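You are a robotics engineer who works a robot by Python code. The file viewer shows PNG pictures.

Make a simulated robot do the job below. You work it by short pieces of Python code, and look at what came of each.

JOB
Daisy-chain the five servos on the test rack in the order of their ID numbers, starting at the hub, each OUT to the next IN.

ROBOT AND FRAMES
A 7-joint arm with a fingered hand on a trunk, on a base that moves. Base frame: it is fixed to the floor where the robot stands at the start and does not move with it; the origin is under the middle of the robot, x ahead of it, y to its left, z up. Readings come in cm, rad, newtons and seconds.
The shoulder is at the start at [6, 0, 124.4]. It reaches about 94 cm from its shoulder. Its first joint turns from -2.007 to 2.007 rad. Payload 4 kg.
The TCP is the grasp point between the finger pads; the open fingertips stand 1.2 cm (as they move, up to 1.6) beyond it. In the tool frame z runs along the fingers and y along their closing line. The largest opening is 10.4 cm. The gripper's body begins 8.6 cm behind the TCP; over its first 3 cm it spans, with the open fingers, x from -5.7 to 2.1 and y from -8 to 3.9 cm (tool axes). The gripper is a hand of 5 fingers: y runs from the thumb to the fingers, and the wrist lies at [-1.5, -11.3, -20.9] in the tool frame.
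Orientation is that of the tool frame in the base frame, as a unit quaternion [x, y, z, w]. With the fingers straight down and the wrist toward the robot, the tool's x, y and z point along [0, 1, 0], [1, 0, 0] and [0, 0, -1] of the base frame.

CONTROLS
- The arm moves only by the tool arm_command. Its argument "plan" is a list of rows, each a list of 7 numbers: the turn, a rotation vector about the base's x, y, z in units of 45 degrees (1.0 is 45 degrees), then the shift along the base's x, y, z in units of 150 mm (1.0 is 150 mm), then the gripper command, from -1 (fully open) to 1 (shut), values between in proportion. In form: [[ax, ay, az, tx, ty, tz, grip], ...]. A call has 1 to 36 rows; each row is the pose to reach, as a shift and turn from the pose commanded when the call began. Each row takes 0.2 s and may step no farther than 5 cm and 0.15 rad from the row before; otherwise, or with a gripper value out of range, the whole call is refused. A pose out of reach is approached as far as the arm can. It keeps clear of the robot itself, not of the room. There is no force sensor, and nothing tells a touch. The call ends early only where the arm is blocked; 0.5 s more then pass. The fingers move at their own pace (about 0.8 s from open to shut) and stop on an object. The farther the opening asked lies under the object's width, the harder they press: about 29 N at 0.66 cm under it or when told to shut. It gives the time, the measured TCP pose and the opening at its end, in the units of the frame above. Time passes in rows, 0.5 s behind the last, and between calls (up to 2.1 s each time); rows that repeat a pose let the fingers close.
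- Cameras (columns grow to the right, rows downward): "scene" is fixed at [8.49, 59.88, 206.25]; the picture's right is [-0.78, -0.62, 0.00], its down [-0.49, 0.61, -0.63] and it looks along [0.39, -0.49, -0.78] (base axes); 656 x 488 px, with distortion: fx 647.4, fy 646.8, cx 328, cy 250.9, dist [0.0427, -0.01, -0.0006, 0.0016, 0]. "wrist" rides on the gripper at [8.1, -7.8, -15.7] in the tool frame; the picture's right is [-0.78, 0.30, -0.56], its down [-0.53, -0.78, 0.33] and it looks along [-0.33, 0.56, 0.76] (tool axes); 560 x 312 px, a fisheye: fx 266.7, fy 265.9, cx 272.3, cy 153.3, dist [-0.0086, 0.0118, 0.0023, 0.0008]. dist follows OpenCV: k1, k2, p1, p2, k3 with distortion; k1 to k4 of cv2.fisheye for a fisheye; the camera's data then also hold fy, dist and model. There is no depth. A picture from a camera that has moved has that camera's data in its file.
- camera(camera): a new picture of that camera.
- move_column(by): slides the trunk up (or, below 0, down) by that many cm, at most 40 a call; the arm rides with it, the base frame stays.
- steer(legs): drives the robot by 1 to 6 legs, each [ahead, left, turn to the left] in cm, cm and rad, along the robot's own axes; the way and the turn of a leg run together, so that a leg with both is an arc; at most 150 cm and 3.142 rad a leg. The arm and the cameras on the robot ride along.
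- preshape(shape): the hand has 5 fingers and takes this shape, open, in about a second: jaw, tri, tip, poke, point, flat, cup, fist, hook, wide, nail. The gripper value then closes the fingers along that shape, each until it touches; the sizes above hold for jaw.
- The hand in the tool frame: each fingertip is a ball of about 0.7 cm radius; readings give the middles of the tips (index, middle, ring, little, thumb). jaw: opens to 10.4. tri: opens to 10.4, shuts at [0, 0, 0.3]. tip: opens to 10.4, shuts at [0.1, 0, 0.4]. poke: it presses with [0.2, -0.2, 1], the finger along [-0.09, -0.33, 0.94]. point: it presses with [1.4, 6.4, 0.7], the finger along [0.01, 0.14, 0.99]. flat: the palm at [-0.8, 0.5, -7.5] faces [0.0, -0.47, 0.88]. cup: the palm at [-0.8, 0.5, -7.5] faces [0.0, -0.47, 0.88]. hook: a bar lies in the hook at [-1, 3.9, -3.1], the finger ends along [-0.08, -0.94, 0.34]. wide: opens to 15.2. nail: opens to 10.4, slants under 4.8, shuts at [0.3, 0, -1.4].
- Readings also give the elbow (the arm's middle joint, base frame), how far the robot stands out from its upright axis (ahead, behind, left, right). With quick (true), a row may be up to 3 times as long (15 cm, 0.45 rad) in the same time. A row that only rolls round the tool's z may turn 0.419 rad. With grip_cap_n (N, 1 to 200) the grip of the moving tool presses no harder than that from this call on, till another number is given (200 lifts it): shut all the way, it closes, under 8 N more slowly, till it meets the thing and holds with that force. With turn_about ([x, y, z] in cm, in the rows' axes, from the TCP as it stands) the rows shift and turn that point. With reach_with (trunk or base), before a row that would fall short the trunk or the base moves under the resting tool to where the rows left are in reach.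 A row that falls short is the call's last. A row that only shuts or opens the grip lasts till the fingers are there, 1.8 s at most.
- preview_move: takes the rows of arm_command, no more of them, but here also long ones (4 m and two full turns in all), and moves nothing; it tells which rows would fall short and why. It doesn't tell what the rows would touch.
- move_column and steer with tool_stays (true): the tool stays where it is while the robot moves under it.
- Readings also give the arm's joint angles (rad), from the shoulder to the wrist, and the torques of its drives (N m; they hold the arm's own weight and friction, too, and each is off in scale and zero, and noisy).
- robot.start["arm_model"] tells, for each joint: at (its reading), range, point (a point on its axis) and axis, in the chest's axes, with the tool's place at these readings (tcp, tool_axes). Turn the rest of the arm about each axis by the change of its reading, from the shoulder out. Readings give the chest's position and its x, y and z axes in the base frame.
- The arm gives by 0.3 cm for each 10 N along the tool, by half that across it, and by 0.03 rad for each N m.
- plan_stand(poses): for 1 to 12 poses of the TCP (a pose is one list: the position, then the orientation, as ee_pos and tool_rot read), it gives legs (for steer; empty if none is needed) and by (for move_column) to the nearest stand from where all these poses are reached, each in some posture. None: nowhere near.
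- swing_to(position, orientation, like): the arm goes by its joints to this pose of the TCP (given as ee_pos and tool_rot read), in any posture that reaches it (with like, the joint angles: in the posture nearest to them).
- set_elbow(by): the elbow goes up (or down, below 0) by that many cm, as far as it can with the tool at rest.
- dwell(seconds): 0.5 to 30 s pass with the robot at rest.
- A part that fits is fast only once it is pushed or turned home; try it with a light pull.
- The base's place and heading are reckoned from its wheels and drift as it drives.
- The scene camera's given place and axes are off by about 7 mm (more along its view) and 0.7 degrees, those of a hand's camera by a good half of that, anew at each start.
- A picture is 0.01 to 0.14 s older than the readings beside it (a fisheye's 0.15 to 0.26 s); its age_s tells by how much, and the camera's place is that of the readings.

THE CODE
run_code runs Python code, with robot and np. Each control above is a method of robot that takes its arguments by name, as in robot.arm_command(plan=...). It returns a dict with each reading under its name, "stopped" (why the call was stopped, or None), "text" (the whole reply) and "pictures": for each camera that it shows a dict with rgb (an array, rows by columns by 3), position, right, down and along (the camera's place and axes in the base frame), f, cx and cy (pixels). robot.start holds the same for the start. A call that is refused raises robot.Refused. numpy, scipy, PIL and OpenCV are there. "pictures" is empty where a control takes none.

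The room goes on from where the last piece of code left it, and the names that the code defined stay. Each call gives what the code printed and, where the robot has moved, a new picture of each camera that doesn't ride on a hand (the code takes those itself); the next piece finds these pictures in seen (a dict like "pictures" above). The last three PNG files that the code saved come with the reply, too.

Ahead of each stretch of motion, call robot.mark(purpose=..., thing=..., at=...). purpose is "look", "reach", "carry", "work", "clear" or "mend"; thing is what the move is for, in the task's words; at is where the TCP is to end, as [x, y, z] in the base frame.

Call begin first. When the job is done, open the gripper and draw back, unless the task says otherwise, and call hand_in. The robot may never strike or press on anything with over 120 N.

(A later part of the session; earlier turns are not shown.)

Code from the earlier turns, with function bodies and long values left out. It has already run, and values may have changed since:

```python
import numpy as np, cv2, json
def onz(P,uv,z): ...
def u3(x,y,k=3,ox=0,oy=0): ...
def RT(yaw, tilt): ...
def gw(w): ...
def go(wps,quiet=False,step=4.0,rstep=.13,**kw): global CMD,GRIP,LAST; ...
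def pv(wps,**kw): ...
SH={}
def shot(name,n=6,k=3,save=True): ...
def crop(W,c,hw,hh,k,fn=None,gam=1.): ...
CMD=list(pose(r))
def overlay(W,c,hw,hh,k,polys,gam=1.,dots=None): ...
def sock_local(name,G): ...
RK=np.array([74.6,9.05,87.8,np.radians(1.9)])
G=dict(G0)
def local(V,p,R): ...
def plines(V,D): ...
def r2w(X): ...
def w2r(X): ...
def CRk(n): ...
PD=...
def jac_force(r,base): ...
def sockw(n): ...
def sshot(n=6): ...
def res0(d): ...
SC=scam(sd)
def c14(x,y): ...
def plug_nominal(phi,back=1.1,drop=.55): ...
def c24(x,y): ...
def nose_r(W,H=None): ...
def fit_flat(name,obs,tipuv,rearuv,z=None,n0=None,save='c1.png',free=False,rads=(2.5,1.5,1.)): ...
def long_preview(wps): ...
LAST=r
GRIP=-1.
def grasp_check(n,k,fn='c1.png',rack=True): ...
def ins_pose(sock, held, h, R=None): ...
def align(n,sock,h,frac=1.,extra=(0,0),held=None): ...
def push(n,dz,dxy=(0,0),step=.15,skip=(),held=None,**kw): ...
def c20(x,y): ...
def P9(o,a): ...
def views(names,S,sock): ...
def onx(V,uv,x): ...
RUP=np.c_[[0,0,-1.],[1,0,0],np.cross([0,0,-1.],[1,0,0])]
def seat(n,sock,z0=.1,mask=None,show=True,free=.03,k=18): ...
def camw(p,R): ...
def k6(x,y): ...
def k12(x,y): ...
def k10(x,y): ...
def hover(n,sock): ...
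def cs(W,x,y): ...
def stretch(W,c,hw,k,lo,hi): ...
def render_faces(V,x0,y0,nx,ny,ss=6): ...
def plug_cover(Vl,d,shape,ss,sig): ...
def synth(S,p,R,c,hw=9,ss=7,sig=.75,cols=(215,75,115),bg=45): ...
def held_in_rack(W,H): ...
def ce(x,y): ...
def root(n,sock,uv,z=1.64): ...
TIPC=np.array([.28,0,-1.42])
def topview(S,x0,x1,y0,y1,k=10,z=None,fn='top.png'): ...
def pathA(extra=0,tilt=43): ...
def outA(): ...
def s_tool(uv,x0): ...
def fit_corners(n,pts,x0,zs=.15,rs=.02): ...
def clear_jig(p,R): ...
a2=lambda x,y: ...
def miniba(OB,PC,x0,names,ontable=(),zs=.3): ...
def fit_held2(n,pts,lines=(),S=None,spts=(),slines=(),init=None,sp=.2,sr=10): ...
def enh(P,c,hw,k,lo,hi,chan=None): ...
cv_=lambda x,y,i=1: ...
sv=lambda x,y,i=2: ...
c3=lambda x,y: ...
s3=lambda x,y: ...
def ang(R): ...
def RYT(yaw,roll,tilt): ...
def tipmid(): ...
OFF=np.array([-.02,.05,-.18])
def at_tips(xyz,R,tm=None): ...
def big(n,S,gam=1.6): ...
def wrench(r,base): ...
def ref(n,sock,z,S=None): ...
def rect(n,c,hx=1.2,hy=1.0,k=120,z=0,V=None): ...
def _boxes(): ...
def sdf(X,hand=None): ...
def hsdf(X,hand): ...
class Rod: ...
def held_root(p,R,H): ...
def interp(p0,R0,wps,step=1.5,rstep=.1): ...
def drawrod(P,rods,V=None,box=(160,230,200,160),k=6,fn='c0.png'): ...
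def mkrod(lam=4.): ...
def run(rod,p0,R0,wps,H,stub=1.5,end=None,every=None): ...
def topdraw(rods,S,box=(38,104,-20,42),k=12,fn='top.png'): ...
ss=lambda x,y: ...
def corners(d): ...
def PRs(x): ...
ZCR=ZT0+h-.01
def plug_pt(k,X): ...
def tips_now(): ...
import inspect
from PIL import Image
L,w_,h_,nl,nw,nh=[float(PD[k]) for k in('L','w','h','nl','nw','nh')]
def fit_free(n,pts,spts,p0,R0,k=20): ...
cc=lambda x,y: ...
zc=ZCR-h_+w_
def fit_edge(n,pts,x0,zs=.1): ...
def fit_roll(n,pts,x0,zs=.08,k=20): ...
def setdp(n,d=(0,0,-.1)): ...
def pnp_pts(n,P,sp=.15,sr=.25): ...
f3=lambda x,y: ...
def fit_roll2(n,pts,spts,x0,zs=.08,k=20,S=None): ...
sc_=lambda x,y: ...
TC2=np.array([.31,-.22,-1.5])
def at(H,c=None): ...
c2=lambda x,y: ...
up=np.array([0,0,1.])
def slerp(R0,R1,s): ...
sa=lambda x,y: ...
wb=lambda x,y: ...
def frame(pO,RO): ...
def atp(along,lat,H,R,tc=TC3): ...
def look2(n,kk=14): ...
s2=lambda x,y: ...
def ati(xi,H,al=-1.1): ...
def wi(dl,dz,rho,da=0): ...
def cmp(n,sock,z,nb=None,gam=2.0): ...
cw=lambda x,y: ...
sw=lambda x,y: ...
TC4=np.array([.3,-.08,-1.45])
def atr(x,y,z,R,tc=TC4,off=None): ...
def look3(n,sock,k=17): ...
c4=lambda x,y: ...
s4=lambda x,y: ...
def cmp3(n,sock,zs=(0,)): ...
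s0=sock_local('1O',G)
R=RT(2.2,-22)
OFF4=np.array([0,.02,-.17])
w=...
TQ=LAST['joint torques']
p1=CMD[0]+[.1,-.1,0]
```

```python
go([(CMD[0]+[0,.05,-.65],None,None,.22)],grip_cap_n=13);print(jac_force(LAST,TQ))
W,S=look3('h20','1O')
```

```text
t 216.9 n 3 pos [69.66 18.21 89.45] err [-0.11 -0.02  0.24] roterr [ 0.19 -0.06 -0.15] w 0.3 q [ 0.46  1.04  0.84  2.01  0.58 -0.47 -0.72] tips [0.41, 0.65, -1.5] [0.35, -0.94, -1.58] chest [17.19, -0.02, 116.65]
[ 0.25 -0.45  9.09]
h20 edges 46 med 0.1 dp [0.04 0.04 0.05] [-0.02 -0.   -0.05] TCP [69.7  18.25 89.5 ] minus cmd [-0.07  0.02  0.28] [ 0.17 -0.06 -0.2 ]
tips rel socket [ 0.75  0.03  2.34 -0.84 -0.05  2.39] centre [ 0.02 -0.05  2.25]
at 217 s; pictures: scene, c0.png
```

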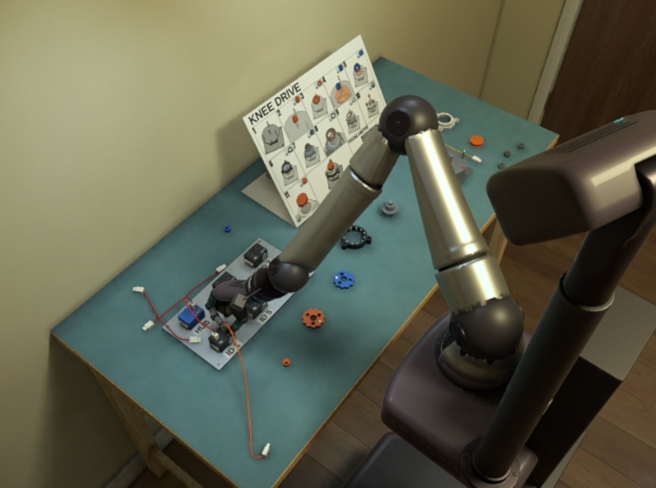

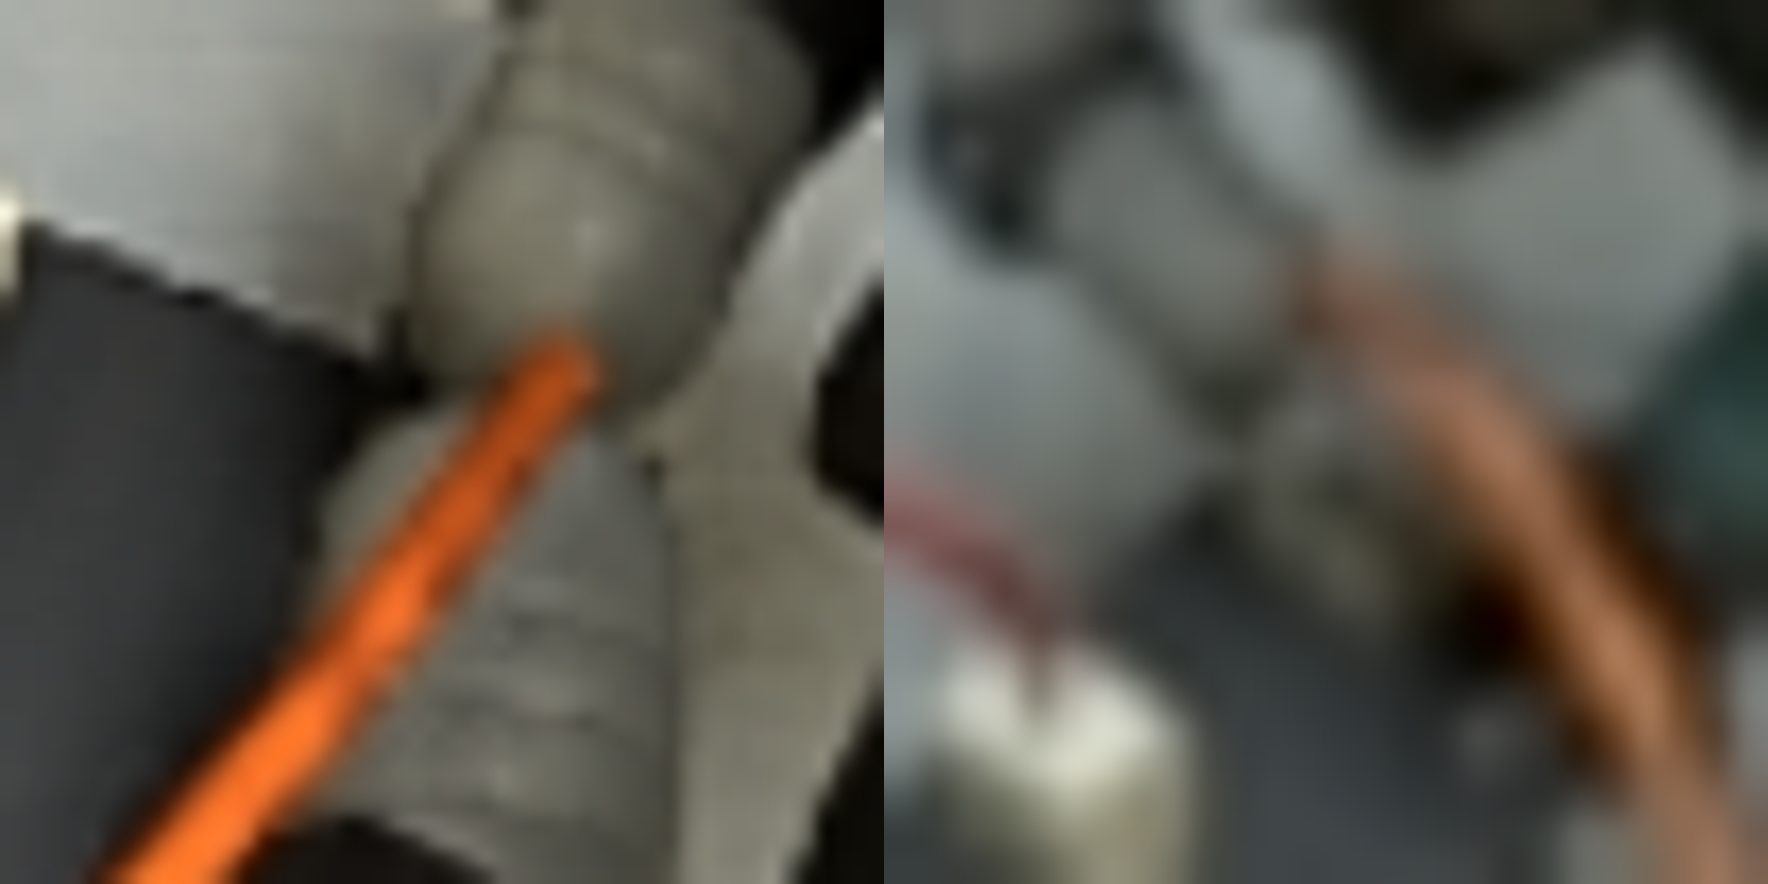

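```python
go([(CMD[0]+[0,0,-.42],None,None,.21)],grip_cap_n=13);print(jac_force(LAST,TQ))
W,S=look3('h21','1O')
topview(S,40,100,-12,42,k=14,fn='top.png')
```

```text
t 217.6 n 2 pos [69.69 18.21 89.43] err [-0.08 -0.02  0.64] roterr [ 0.18 -0.08 -0.07] w 0.43 q [ 0.46  1.05  0.84  2.01  0.58 -0.47 -0.72] tips [0.41, 0.65, -1.5] [0.29, -0.97, -1.71] chest [17.03, 0.02, 116.58]
[-2.07 -2.43 19.45]
h21 edges 46 med 0.07 dp [0.04 0.04 0.01] [-0.03 -0.   -0.09] TCP [69.73 18.25 89.44] minus cmd [-0.04  0.02  0.65] [ 0.15 -0.08 -0.16]
tips rel socket [ 0.78  0.02  2.29 -0.84 -0.16  2.44] centre [ 0.05 -0.06  2.2 ]
at 218 s; pictures: scene, c0.png, top.png
```

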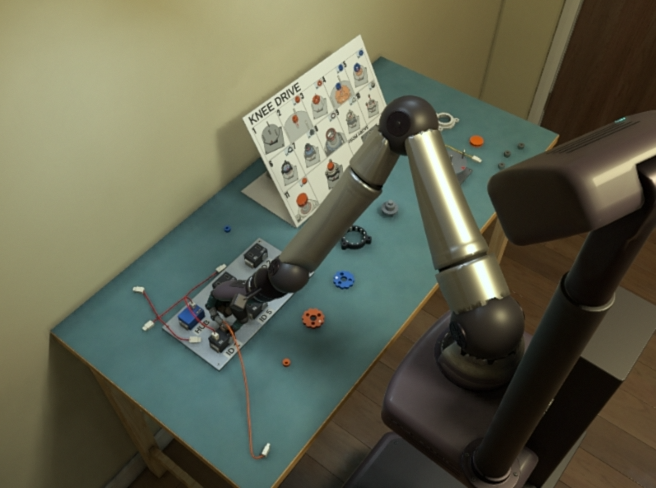

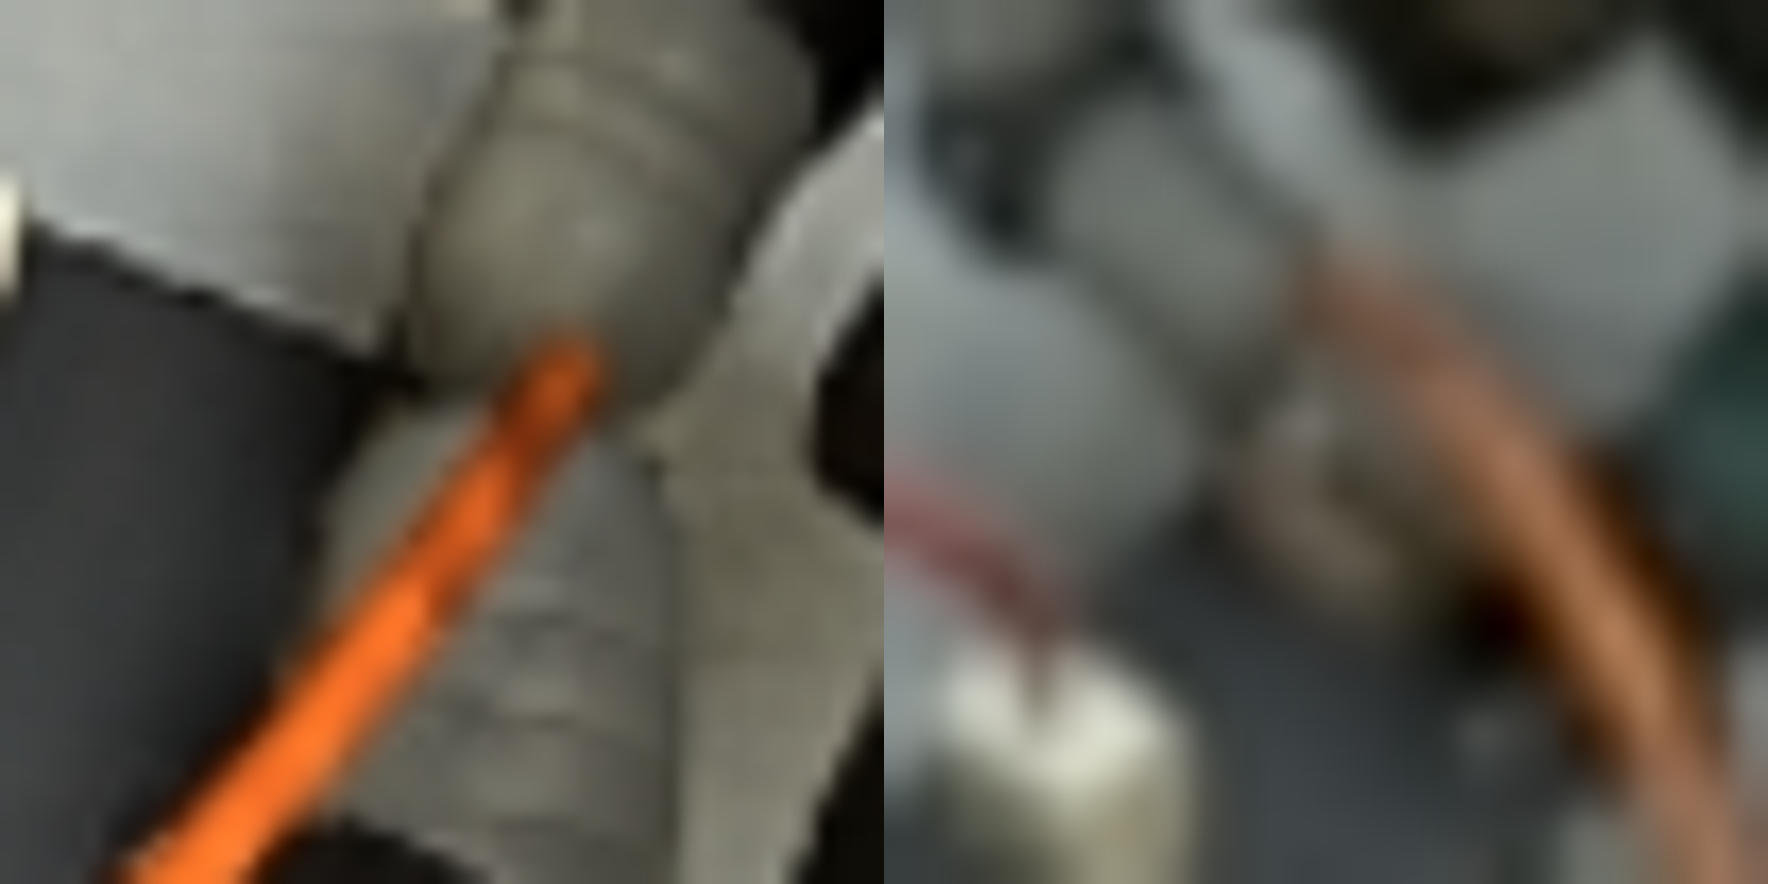

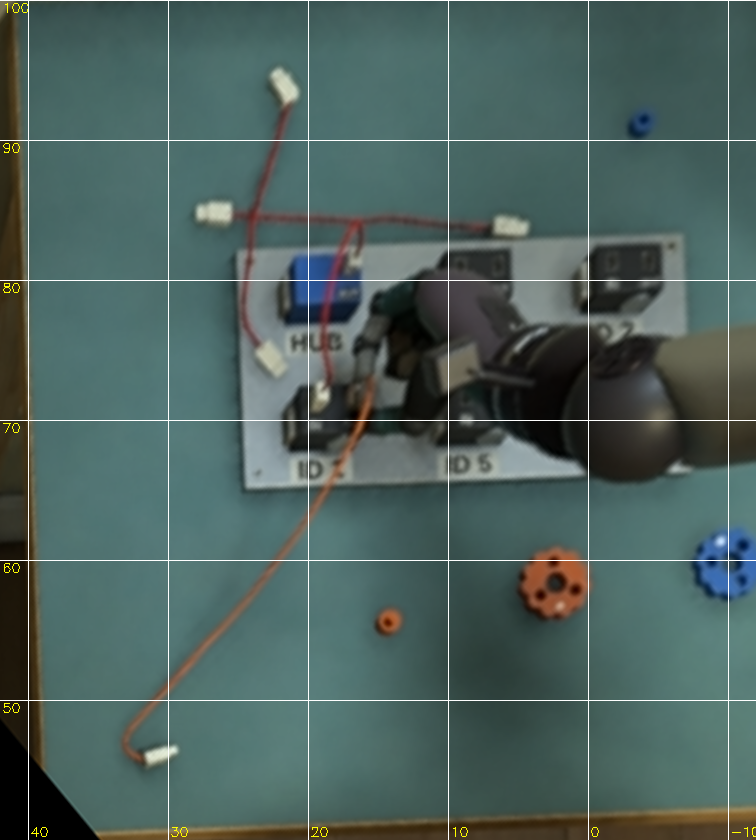

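```python
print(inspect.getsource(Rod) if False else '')
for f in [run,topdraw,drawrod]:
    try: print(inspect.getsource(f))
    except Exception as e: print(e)
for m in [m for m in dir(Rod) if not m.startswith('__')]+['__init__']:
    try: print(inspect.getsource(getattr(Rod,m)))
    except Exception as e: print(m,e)
S=sshot(16);crop(S,(264,451),12,12,36,'b.png',gam=.9)
```

```text
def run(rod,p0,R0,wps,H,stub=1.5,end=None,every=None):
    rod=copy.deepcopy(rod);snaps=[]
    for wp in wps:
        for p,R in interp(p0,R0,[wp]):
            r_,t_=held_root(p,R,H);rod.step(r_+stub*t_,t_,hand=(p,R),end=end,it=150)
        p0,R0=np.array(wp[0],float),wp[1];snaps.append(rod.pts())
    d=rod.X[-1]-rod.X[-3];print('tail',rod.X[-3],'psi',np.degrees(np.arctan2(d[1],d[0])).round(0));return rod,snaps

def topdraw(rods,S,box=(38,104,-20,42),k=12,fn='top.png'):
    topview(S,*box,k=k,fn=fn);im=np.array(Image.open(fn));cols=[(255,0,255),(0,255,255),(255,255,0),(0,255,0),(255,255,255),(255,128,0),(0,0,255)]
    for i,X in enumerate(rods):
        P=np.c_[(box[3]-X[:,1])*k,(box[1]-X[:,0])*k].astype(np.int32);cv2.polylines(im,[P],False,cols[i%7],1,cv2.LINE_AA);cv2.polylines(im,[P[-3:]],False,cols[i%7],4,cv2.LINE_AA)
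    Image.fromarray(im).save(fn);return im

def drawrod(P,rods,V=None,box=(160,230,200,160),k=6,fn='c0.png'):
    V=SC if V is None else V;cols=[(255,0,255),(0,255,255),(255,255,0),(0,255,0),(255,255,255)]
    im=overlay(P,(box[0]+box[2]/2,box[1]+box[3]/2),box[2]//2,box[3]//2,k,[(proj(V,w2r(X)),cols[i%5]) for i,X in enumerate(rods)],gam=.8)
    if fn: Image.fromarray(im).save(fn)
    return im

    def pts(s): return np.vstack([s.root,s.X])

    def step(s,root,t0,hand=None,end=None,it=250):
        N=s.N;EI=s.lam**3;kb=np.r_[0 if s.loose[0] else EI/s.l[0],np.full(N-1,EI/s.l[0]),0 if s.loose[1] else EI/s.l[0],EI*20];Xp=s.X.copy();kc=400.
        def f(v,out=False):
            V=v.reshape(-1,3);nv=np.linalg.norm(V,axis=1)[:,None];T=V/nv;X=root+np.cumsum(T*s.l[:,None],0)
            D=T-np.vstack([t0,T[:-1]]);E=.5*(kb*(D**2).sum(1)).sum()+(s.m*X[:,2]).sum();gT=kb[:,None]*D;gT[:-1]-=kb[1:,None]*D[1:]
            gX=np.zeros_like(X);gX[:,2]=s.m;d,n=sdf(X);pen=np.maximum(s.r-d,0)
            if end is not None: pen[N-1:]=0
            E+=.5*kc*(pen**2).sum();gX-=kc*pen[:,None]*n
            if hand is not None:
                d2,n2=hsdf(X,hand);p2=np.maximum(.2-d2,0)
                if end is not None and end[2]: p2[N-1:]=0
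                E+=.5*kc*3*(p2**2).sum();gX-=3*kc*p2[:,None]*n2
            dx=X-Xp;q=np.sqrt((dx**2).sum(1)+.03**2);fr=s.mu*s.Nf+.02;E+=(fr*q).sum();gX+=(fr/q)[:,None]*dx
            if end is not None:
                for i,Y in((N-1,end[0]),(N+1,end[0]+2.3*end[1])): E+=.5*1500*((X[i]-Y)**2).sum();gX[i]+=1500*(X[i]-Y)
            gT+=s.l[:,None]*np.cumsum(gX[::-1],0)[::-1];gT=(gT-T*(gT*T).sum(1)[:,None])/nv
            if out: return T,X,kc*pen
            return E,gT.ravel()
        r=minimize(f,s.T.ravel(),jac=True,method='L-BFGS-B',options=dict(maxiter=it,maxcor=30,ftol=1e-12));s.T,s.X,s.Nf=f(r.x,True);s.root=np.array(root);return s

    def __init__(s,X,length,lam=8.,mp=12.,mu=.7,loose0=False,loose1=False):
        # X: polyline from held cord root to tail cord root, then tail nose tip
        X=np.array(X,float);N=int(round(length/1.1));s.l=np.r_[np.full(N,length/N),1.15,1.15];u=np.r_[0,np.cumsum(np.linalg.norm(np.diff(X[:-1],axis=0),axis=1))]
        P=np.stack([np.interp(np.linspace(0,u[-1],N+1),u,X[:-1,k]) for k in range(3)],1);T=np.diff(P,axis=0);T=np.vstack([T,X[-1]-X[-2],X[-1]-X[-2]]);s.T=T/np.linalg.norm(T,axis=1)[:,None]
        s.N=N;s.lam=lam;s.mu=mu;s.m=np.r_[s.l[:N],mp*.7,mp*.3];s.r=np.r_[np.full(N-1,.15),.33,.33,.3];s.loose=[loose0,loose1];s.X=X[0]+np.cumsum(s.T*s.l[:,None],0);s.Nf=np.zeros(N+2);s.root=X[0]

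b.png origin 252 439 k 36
at 218 s; pictures: b.png
```

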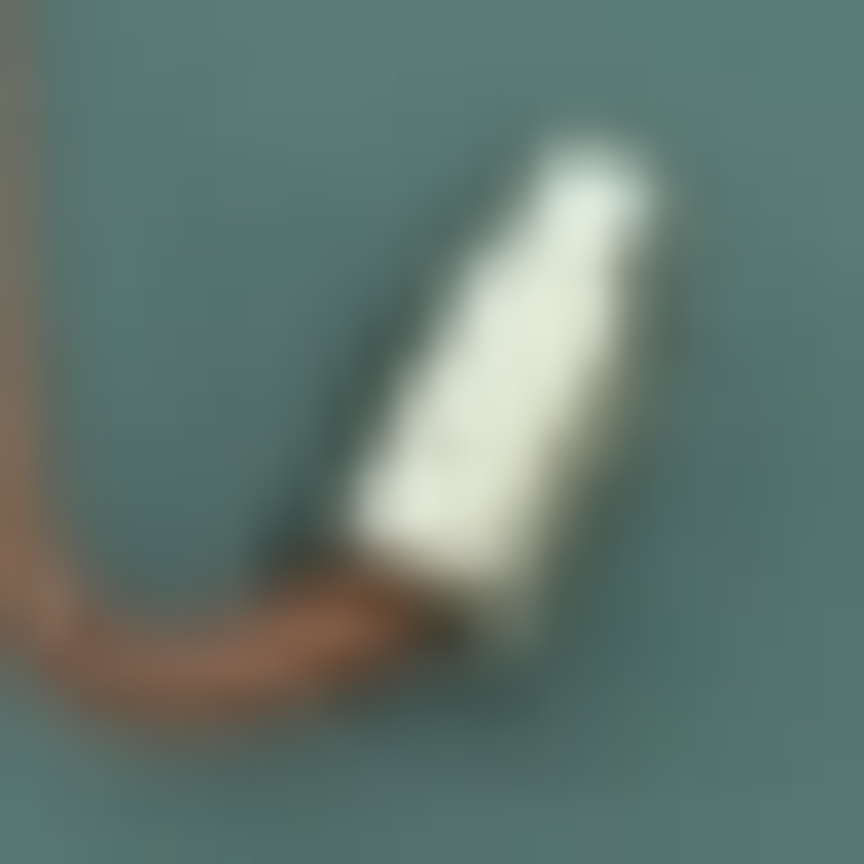

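```python
a=onz(SC,u3(425,548,36,252,439),ZCR-h_+2*w_)[0];b=onz(SC,u3(603,165,36,252,439),ZCR-h_+w_+nw)[0]
d=(b-a)[:2];print(np.linalg.norm(d));d/=np.linalg.norm(d);psi=np.degrees(np.arctan2(d[1],d[0])+RK[3])
shO=r2w(np.r_[(a[:2]+b[:2])/2+.45*d,zc]);print(shO,psi)
sh=shO;nd=np.array([np.cos(np.radians(psi)),np.sin(np.radians(psi)),0]);ld_=np.cross(up,nd)
TC3=np.array([.3,-.08,-1.45]);OFF3=np.array([-.04,0,-.18])
R=RT(psi+90,58);Ra=CMD[1]
w=[(CMD[0]+[0,0,1.0],None,None),(CMD[0]+[0,-.2,1.2],None,gw(2.0)),(CMD[0]+[0,-2,1.6],None,None),(CMD[0]+[-2,-2.8,6],None,None),(np.array([58,19,99.]),slerp(Ra,R,.35),None),(atp(-1,0,7,R,TC3)+[2,-2,0],slerp(Ra,R,.9),gw(1.9)),(atp(-1,0,3.6,R,TC3),R,None)]
pv(w,rstep=.14)
Rins=RT(-87.8,-32);pins=sockw('2I')+[0,0,2.9]-Rins@TC3
print(long_preview([(x[0],x[1] if x[1] is not None else Ra,x[2]) for x in w]+[(atp(-1,0,.85,R,TC3),R,1),(np.array([50,18,97.]),slerp(R,Rins,.35),1),(np.array([60,4,95.]),slerp(R,Rins,.8),1),(pins,Rins,1)]))
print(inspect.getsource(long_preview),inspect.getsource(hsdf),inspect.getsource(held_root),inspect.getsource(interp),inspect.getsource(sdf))
```

```text
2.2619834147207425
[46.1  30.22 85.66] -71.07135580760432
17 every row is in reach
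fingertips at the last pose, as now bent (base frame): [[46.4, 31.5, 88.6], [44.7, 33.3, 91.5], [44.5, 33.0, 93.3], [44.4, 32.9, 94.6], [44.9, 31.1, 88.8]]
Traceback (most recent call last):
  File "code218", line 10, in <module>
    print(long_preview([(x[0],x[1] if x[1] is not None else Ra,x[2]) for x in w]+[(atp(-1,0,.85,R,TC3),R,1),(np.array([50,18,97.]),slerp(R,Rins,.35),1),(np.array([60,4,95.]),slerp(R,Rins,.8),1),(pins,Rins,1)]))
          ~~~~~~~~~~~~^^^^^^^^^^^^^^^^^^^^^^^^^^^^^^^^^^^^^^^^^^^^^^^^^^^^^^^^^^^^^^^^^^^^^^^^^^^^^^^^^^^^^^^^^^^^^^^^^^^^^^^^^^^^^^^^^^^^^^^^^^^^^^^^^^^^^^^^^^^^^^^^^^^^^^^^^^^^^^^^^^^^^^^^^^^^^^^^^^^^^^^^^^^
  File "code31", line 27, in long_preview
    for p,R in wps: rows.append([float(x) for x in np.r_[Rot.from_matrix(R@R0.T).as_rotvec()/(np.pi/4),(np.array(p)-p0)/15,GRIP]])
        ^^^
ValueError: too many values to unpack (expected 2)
at 218 s; pictures: scene
```

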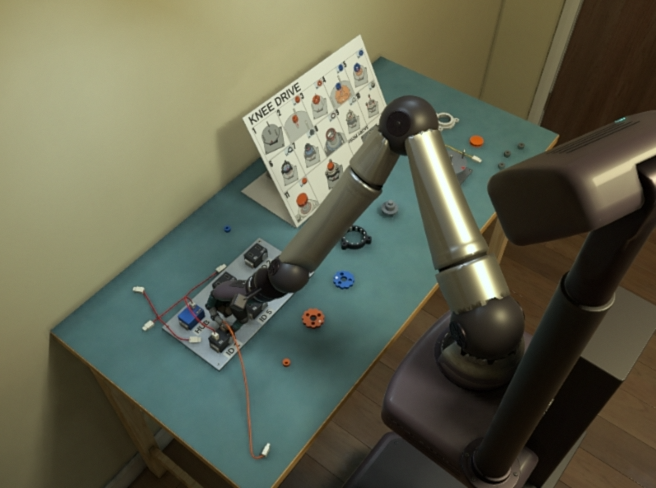

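```python
print(long_preview([(x[0],x[1] if x[1] is not None else Ra) for x in w]+[(atp(-1,0,.85,R,TC3),R),(np.array([50,18,97.]),slerp(R,Rins,.35)),(np.array([60,4,95.]),slerp(R,Rins,.8)),(pins,Rins)]))
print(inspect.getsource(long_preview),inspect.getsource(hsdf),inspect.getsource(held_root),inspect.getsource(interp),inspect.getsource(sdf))
```

```text
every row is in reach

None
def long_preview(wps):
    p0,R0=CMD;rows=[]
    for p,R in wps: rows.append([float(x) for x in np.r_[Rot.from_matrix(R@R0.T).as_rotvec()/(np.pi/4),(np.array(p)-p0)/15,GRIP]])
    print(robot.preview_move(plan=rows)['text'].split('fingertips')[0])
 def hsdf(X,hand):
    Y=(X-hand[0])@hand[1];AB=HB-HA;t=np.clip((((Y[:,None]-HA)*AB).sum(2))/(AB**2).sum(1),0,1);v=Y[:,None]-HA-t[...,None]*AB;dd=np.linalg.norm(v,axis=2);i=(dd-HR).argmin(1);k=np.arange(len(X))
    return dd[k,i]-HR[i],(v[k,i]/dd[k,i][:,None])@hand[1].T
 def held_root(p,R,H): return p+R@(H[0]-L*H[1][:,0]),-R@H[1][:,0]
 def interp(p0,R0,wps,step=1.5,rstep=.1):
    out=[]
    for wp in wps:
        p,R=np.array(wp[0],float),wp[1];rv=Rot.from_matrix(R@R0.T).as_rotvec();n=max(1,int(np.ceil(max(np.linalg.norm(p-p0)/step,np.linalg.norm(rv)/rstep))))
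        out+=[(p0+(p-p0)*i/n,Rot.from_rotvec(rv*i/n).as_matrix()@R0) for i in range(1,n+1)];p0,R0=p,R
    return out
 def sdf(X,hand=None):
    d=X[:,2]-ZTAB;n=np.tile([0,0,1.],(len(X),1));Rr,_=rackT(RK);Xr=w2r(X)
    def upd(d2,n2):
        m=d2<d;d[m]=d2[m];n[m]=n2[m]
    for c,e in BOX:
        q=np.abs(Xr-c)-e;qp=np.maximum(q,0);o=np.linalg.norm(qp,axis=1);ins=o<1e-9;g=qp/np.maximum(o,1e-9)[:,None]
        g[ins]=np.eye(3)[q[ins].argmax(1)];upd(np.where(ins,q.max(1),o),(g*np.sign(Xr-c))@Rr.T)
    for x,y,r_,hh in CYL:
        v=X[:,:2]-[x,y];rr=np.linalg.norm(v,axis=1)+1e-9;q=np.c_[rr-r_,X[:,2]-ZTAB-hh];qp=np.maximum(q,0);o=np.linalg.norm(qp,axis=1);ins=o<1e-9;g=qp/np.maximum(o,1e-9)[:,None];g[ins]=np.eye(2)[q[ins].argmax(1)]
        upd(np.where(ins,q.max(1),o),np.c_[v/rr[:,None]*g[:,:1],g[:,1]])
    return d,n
at 218 s; pictures: scene
```

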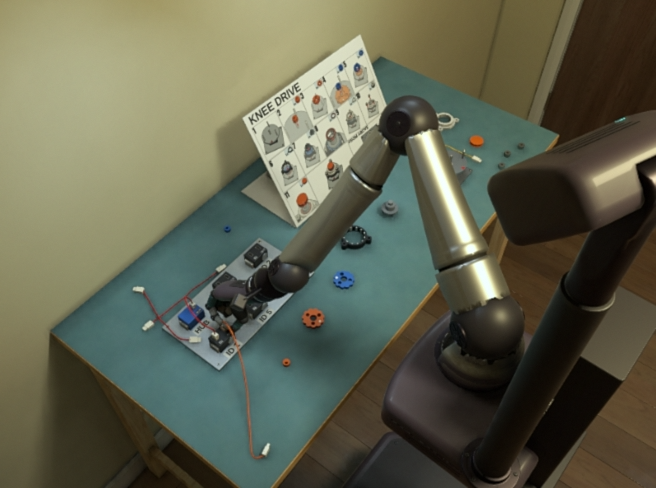

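```python
robot.mark(purpose='clear',thing='orange plug in ID 1 OUT',at=[float(x) for x in w[3][0]])
go(w[:4],rstep=.14,grip_cap_n=13)
robot.mark(purpose='reach',thing='other plug of the orange lead',at=[float(x) for x in atp(-1,0,.85,R,TC3)])
go(w[4:],rstep=.14);TQ=LAST['joint torques']
W=shot('i1',n=6);S=sshot(12);W['S']=S
Image.fromarray(np.hstack([np.array(crop(S,(224,328),14,14,30,gam=.8)),np.array(crop(S,(264,451),14,14,30,gam=.8))])).save('b.png')
```

```text
t 219.2 n 5 pos [67.78 15.53 94.53] err [ 0.01  0.1  -0.26] roterr [ 0.17  0.11 -0.2 ] w 2.02 q [ 0.56  0.83  0.87  2.12  0.66 -0.35 -0.71] tips [0.26, 1.77, -1.41] [0.33, -1.83, -1.49] chest [17.21, 0.21, 116.43]
t 222.1 n 12 pos [46.25 29.88 88.26] err [-0.09  0.   -0.07] roterr [-0.11 -0.1  -0.28] w 2.01 q [-0.95  1.19  0.58  1.73  1.66 -1.69 -1.44] tips [0.26, 1.77, -1.41] [0.23, -1.69, -1.51] chest [17.17, 0.32, 116.39]
at 222 s; pictures: scene, w_i1.png, b.png
```

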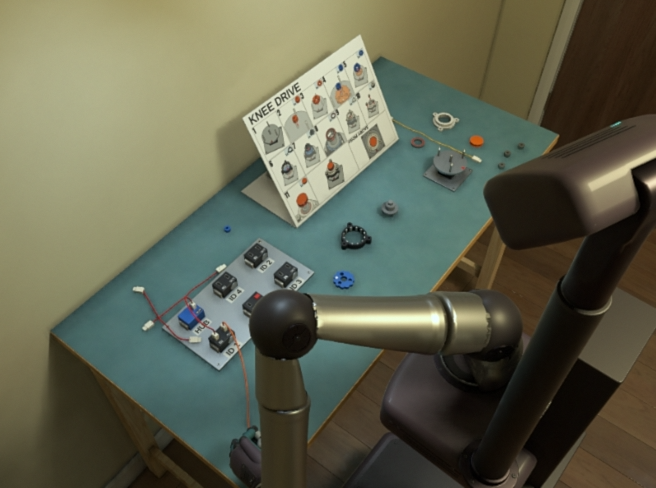

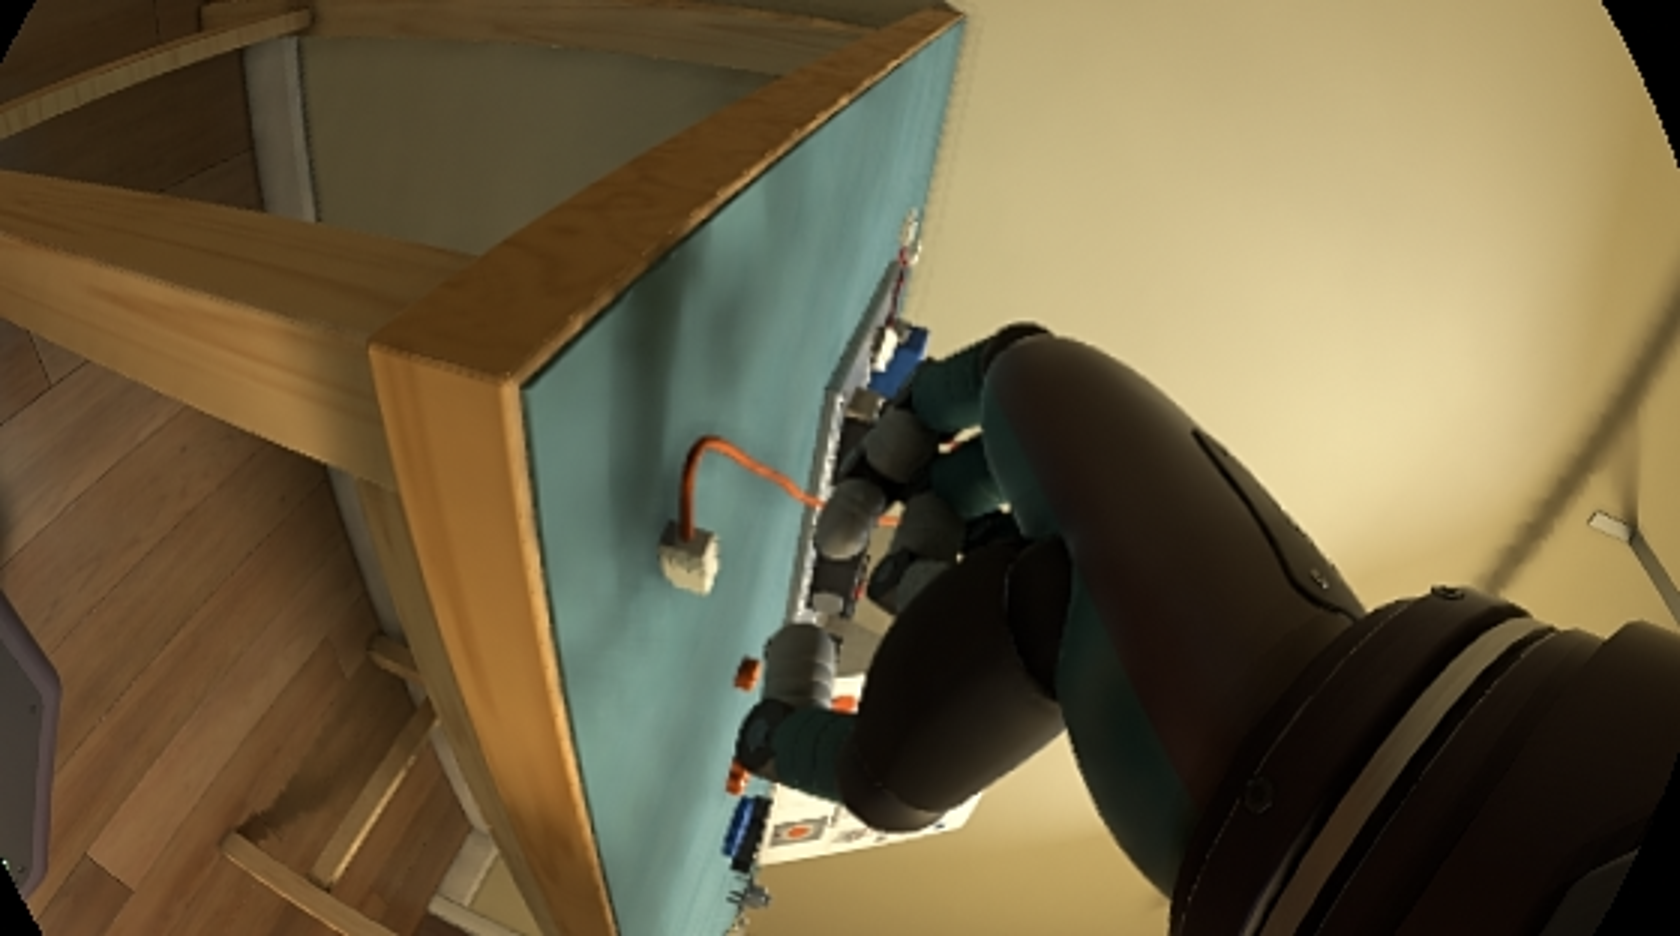

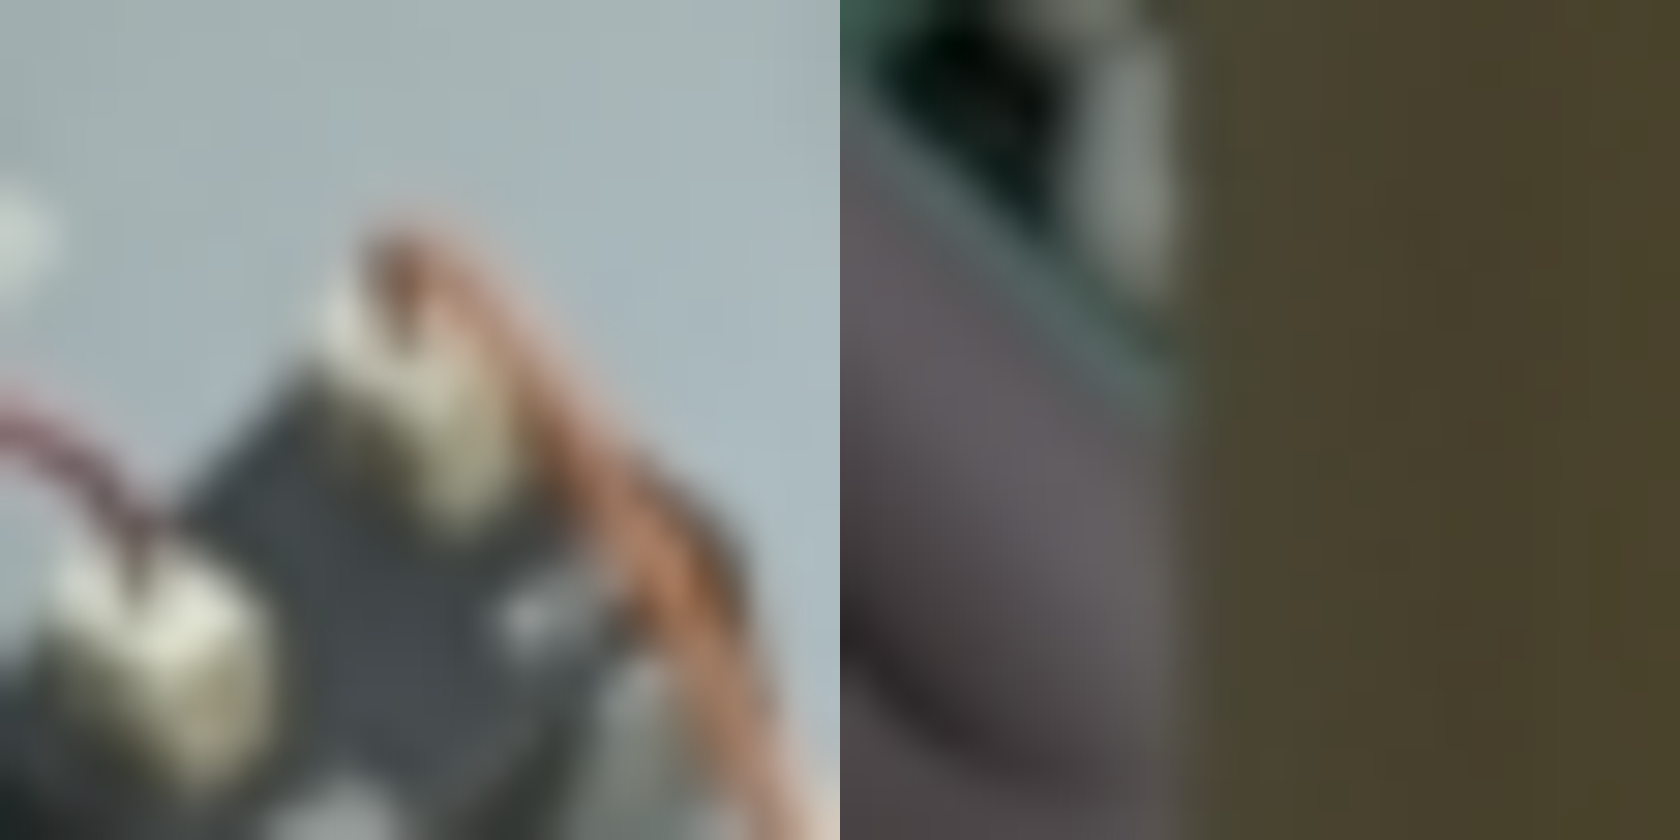

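```python
import inspect, time
print(TC2,TC3,TC4,OFF,OFF3,OFF4,TIPC,PD,ZCR,RK,G if np.size(G)<20 else 'G')
W=shot('j0',k=2);S=sshot();Image.fromarray(S['rgb'].astype(np.uint8)).resize((1312,976),Image.BICUBIC).save('s.png')
crop(W,(245,190),50,40,12,'c0.png',gam=.8)
print(sh,nd,ld_,CMD[0],GRIP)
```

```text
[ 0.31 -0.22 -1.5 ] [ 0.3  -0.08 -1.45] [ 0.3  -0.08 -1.45] [-0.02  0.05 -0.18] [-0.04  0.   -0.18] [ 0.    0.02 -0.17] [ 0.28  0.   -1.42] {'L': 1.63, 'w': 0.6, 'h': 0.37, 'nl': np.float64(0.7315843496844958), 'nw': 0.46, 'nh': np.float64(0.18797225750237115)} -3.266770986640269 [74.45  9.01 88.7   0.04] {'cp': np.float64(10.49815472101827), 'rp': np.float64(9.003228671517567), 'sp': np.float64(1.2993983929915098), 'ra': np.float64(0.5600140987128375), 'rb': np.float64(0.2924023562332111), 'ub': np.float64(1.296392612821924), 'uf': np.float64(-2.1095692900435092), 'hv': np.float64(2.3209079337546235), 'pz': np.float64(-2.893470536607416), 'pb': np.float64(8.003361108107276), 'pf': np.float64(-8.821244358973939), 'pl': np.float64(15.856347462457311), 'pr': np.float64(-15.891655917379046), 'br': np.float64(0.2021586307155269)}
c0.png origin 195 150 k 12
[46.1  30.22 85.66] [ 0.32 -0.95  0.  ] [ 0.95  0.32 -0.  ] [46.34 29.88 88.33] 0.6346153846153846
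at 222 s; pictures: w_j0.png, s.png, c0.png
```

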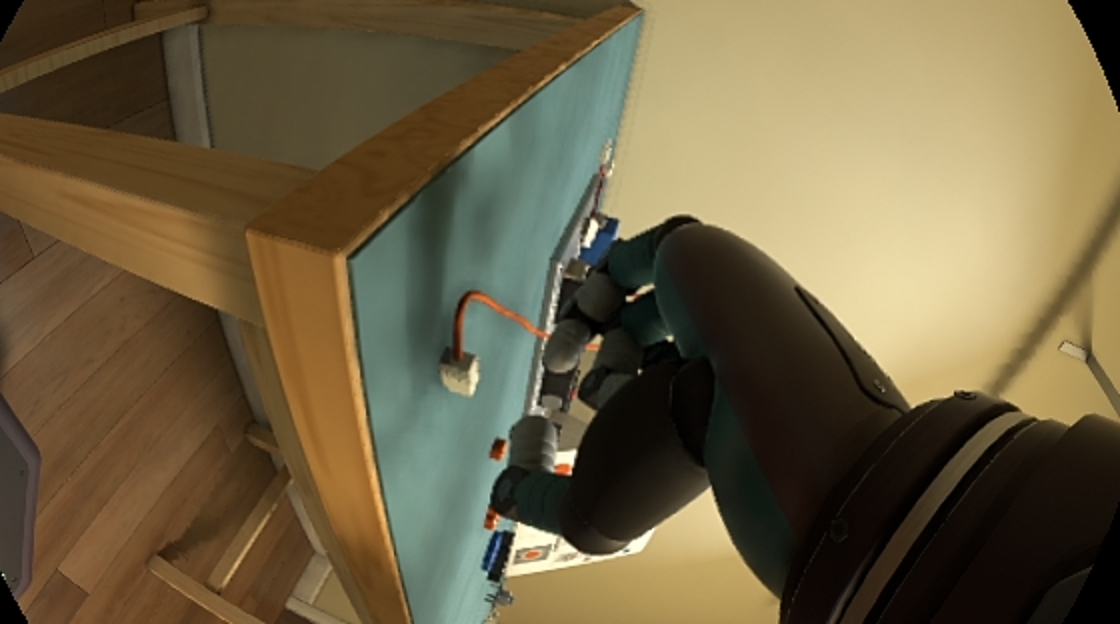

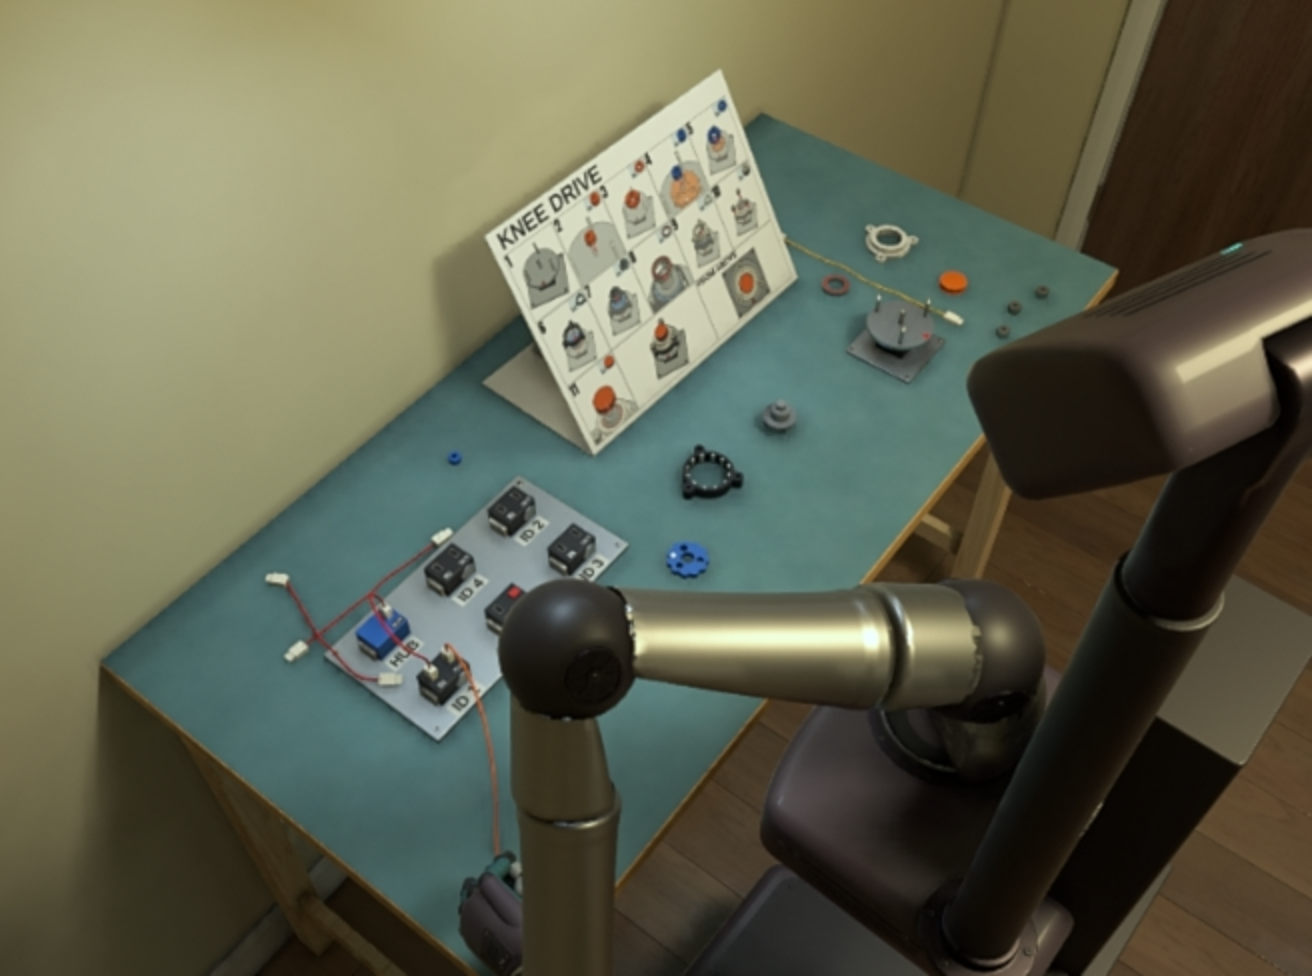

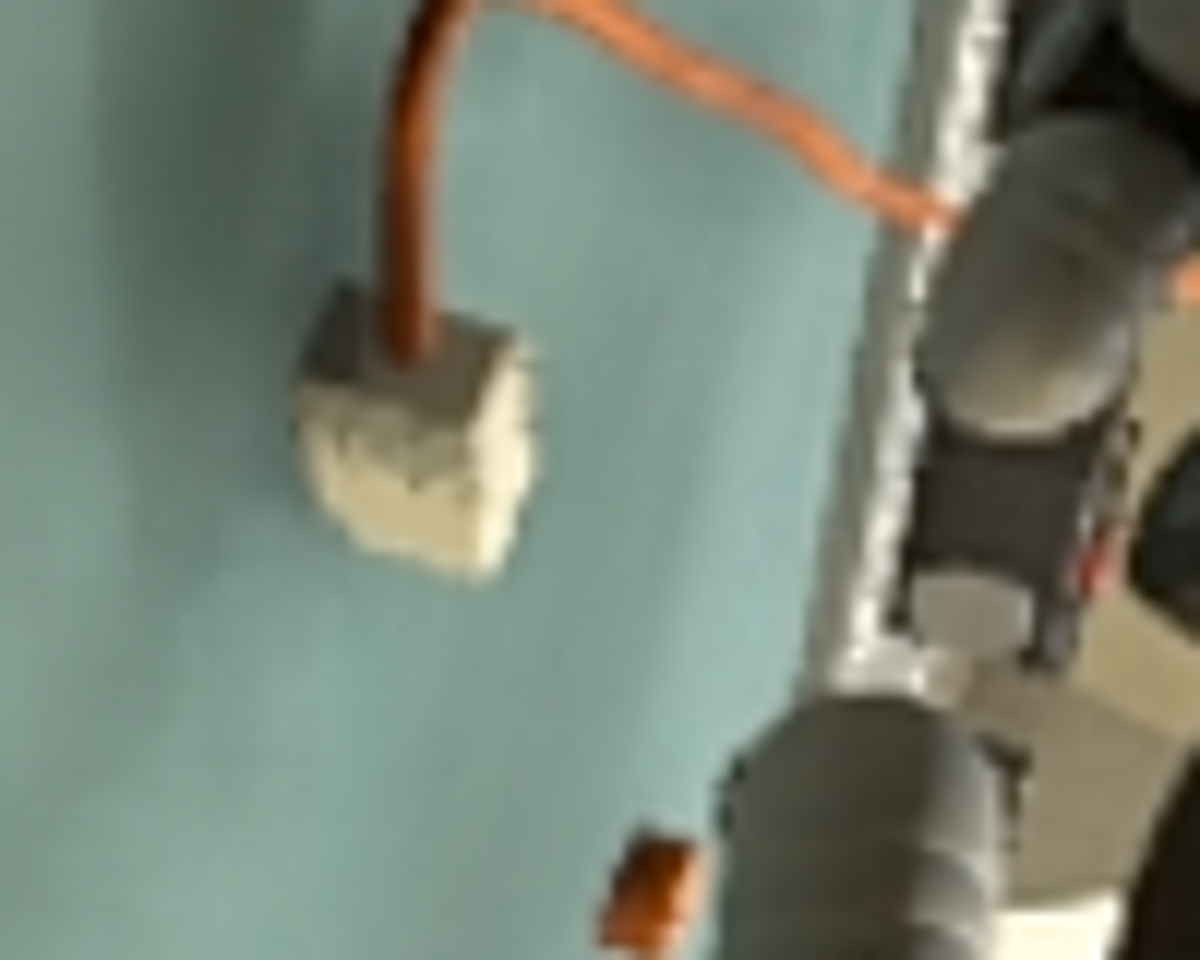

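```python
setdp('j0')
cc=lambda x,y:u3(x,y,12,195,150)
pts=[((-L,w_,h_),cc(470,420)),((-L,w_,-h_),cc(527,333)),((-L,-w_,h_),cc(296,385)),((-L,-w_,-h_),cc(338,283)),((-L,0,0),cc(406,352))]
x0=[*w2r(sh)[:2],np.radians(-71)-RK[3],ZCR-h_+w_,0,np.pi/2]
pO,RO=fit_roll2('j0',pts,[],x0)
```

```text
res [-0.5 -1.8  1.2  0.9 -0.5 -0.6 -1.  -1.   0.3  0.5  0.2  0.4] world [46.04 30.01 85.63] psi -78.46044983707654 pitch roll [-8.06 90.44]
tips in plug [-0.93  3.21 -1.79 -0.56  3.26  1.65] | along, lateral, height [-1.37  1.77  3.62 -1.01 -1.67  3.7 ]
at 222 s; pictures: c1.png
```

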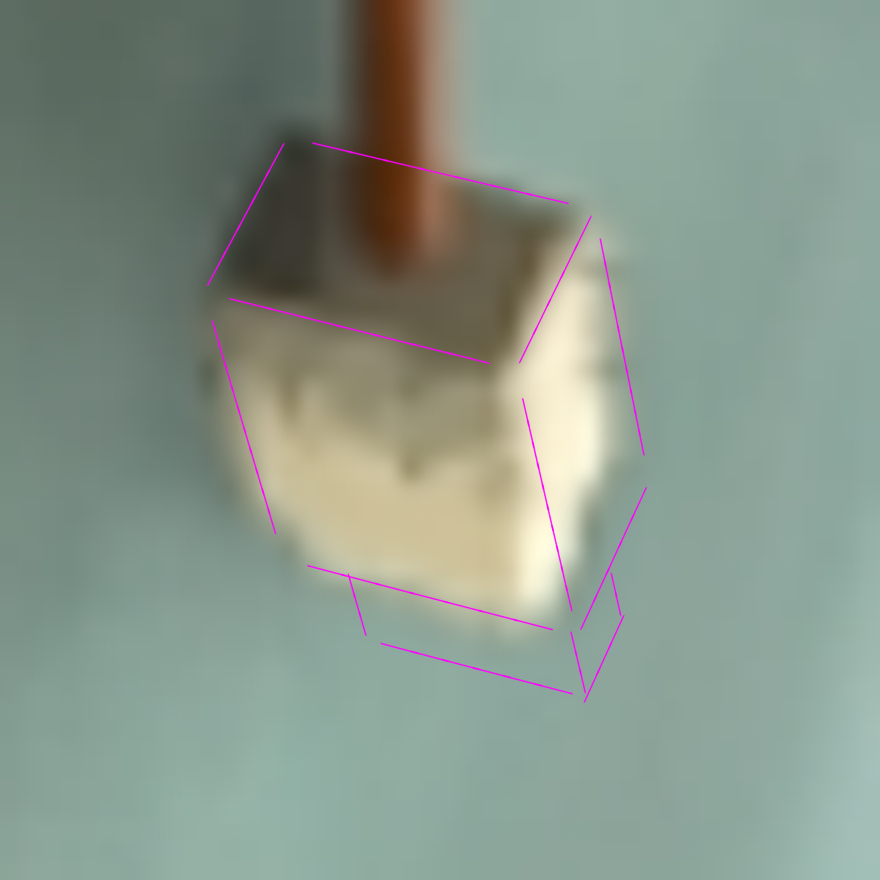

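```python
pts2=pts+[((0,w_,-h_),cc(537,465)),((0,-w_,h_),cc(312,495)),((nl,PD['nw'],PD['nh']),cc(482,582)),((nl,-PD['nw'],PD['nh']),cc(350,550))]
pO,RO=fit_roll2('j0',pts2,[],x0)
```

```text
res [-2.6 -0.1  1.8  2.5 -0.2 -0.4 -1.4 -1.8 -0.5 -1.7  0.1  0.1 -0.4  0.1  0.1  2.   1.   0.7  0.6 -1.1] world [46.05 30.2  85.46] psi -72.94415398865083 pitch roll [-0.26 89.24]
tips in plug [-1.01  3.26 -1.79 -0.98  3.29  1.67] | along, lateral, height [-1.02  1.83  3.62 -0.99 -1.63  3.7 ]
at 222 s; pictures: c1.png
```

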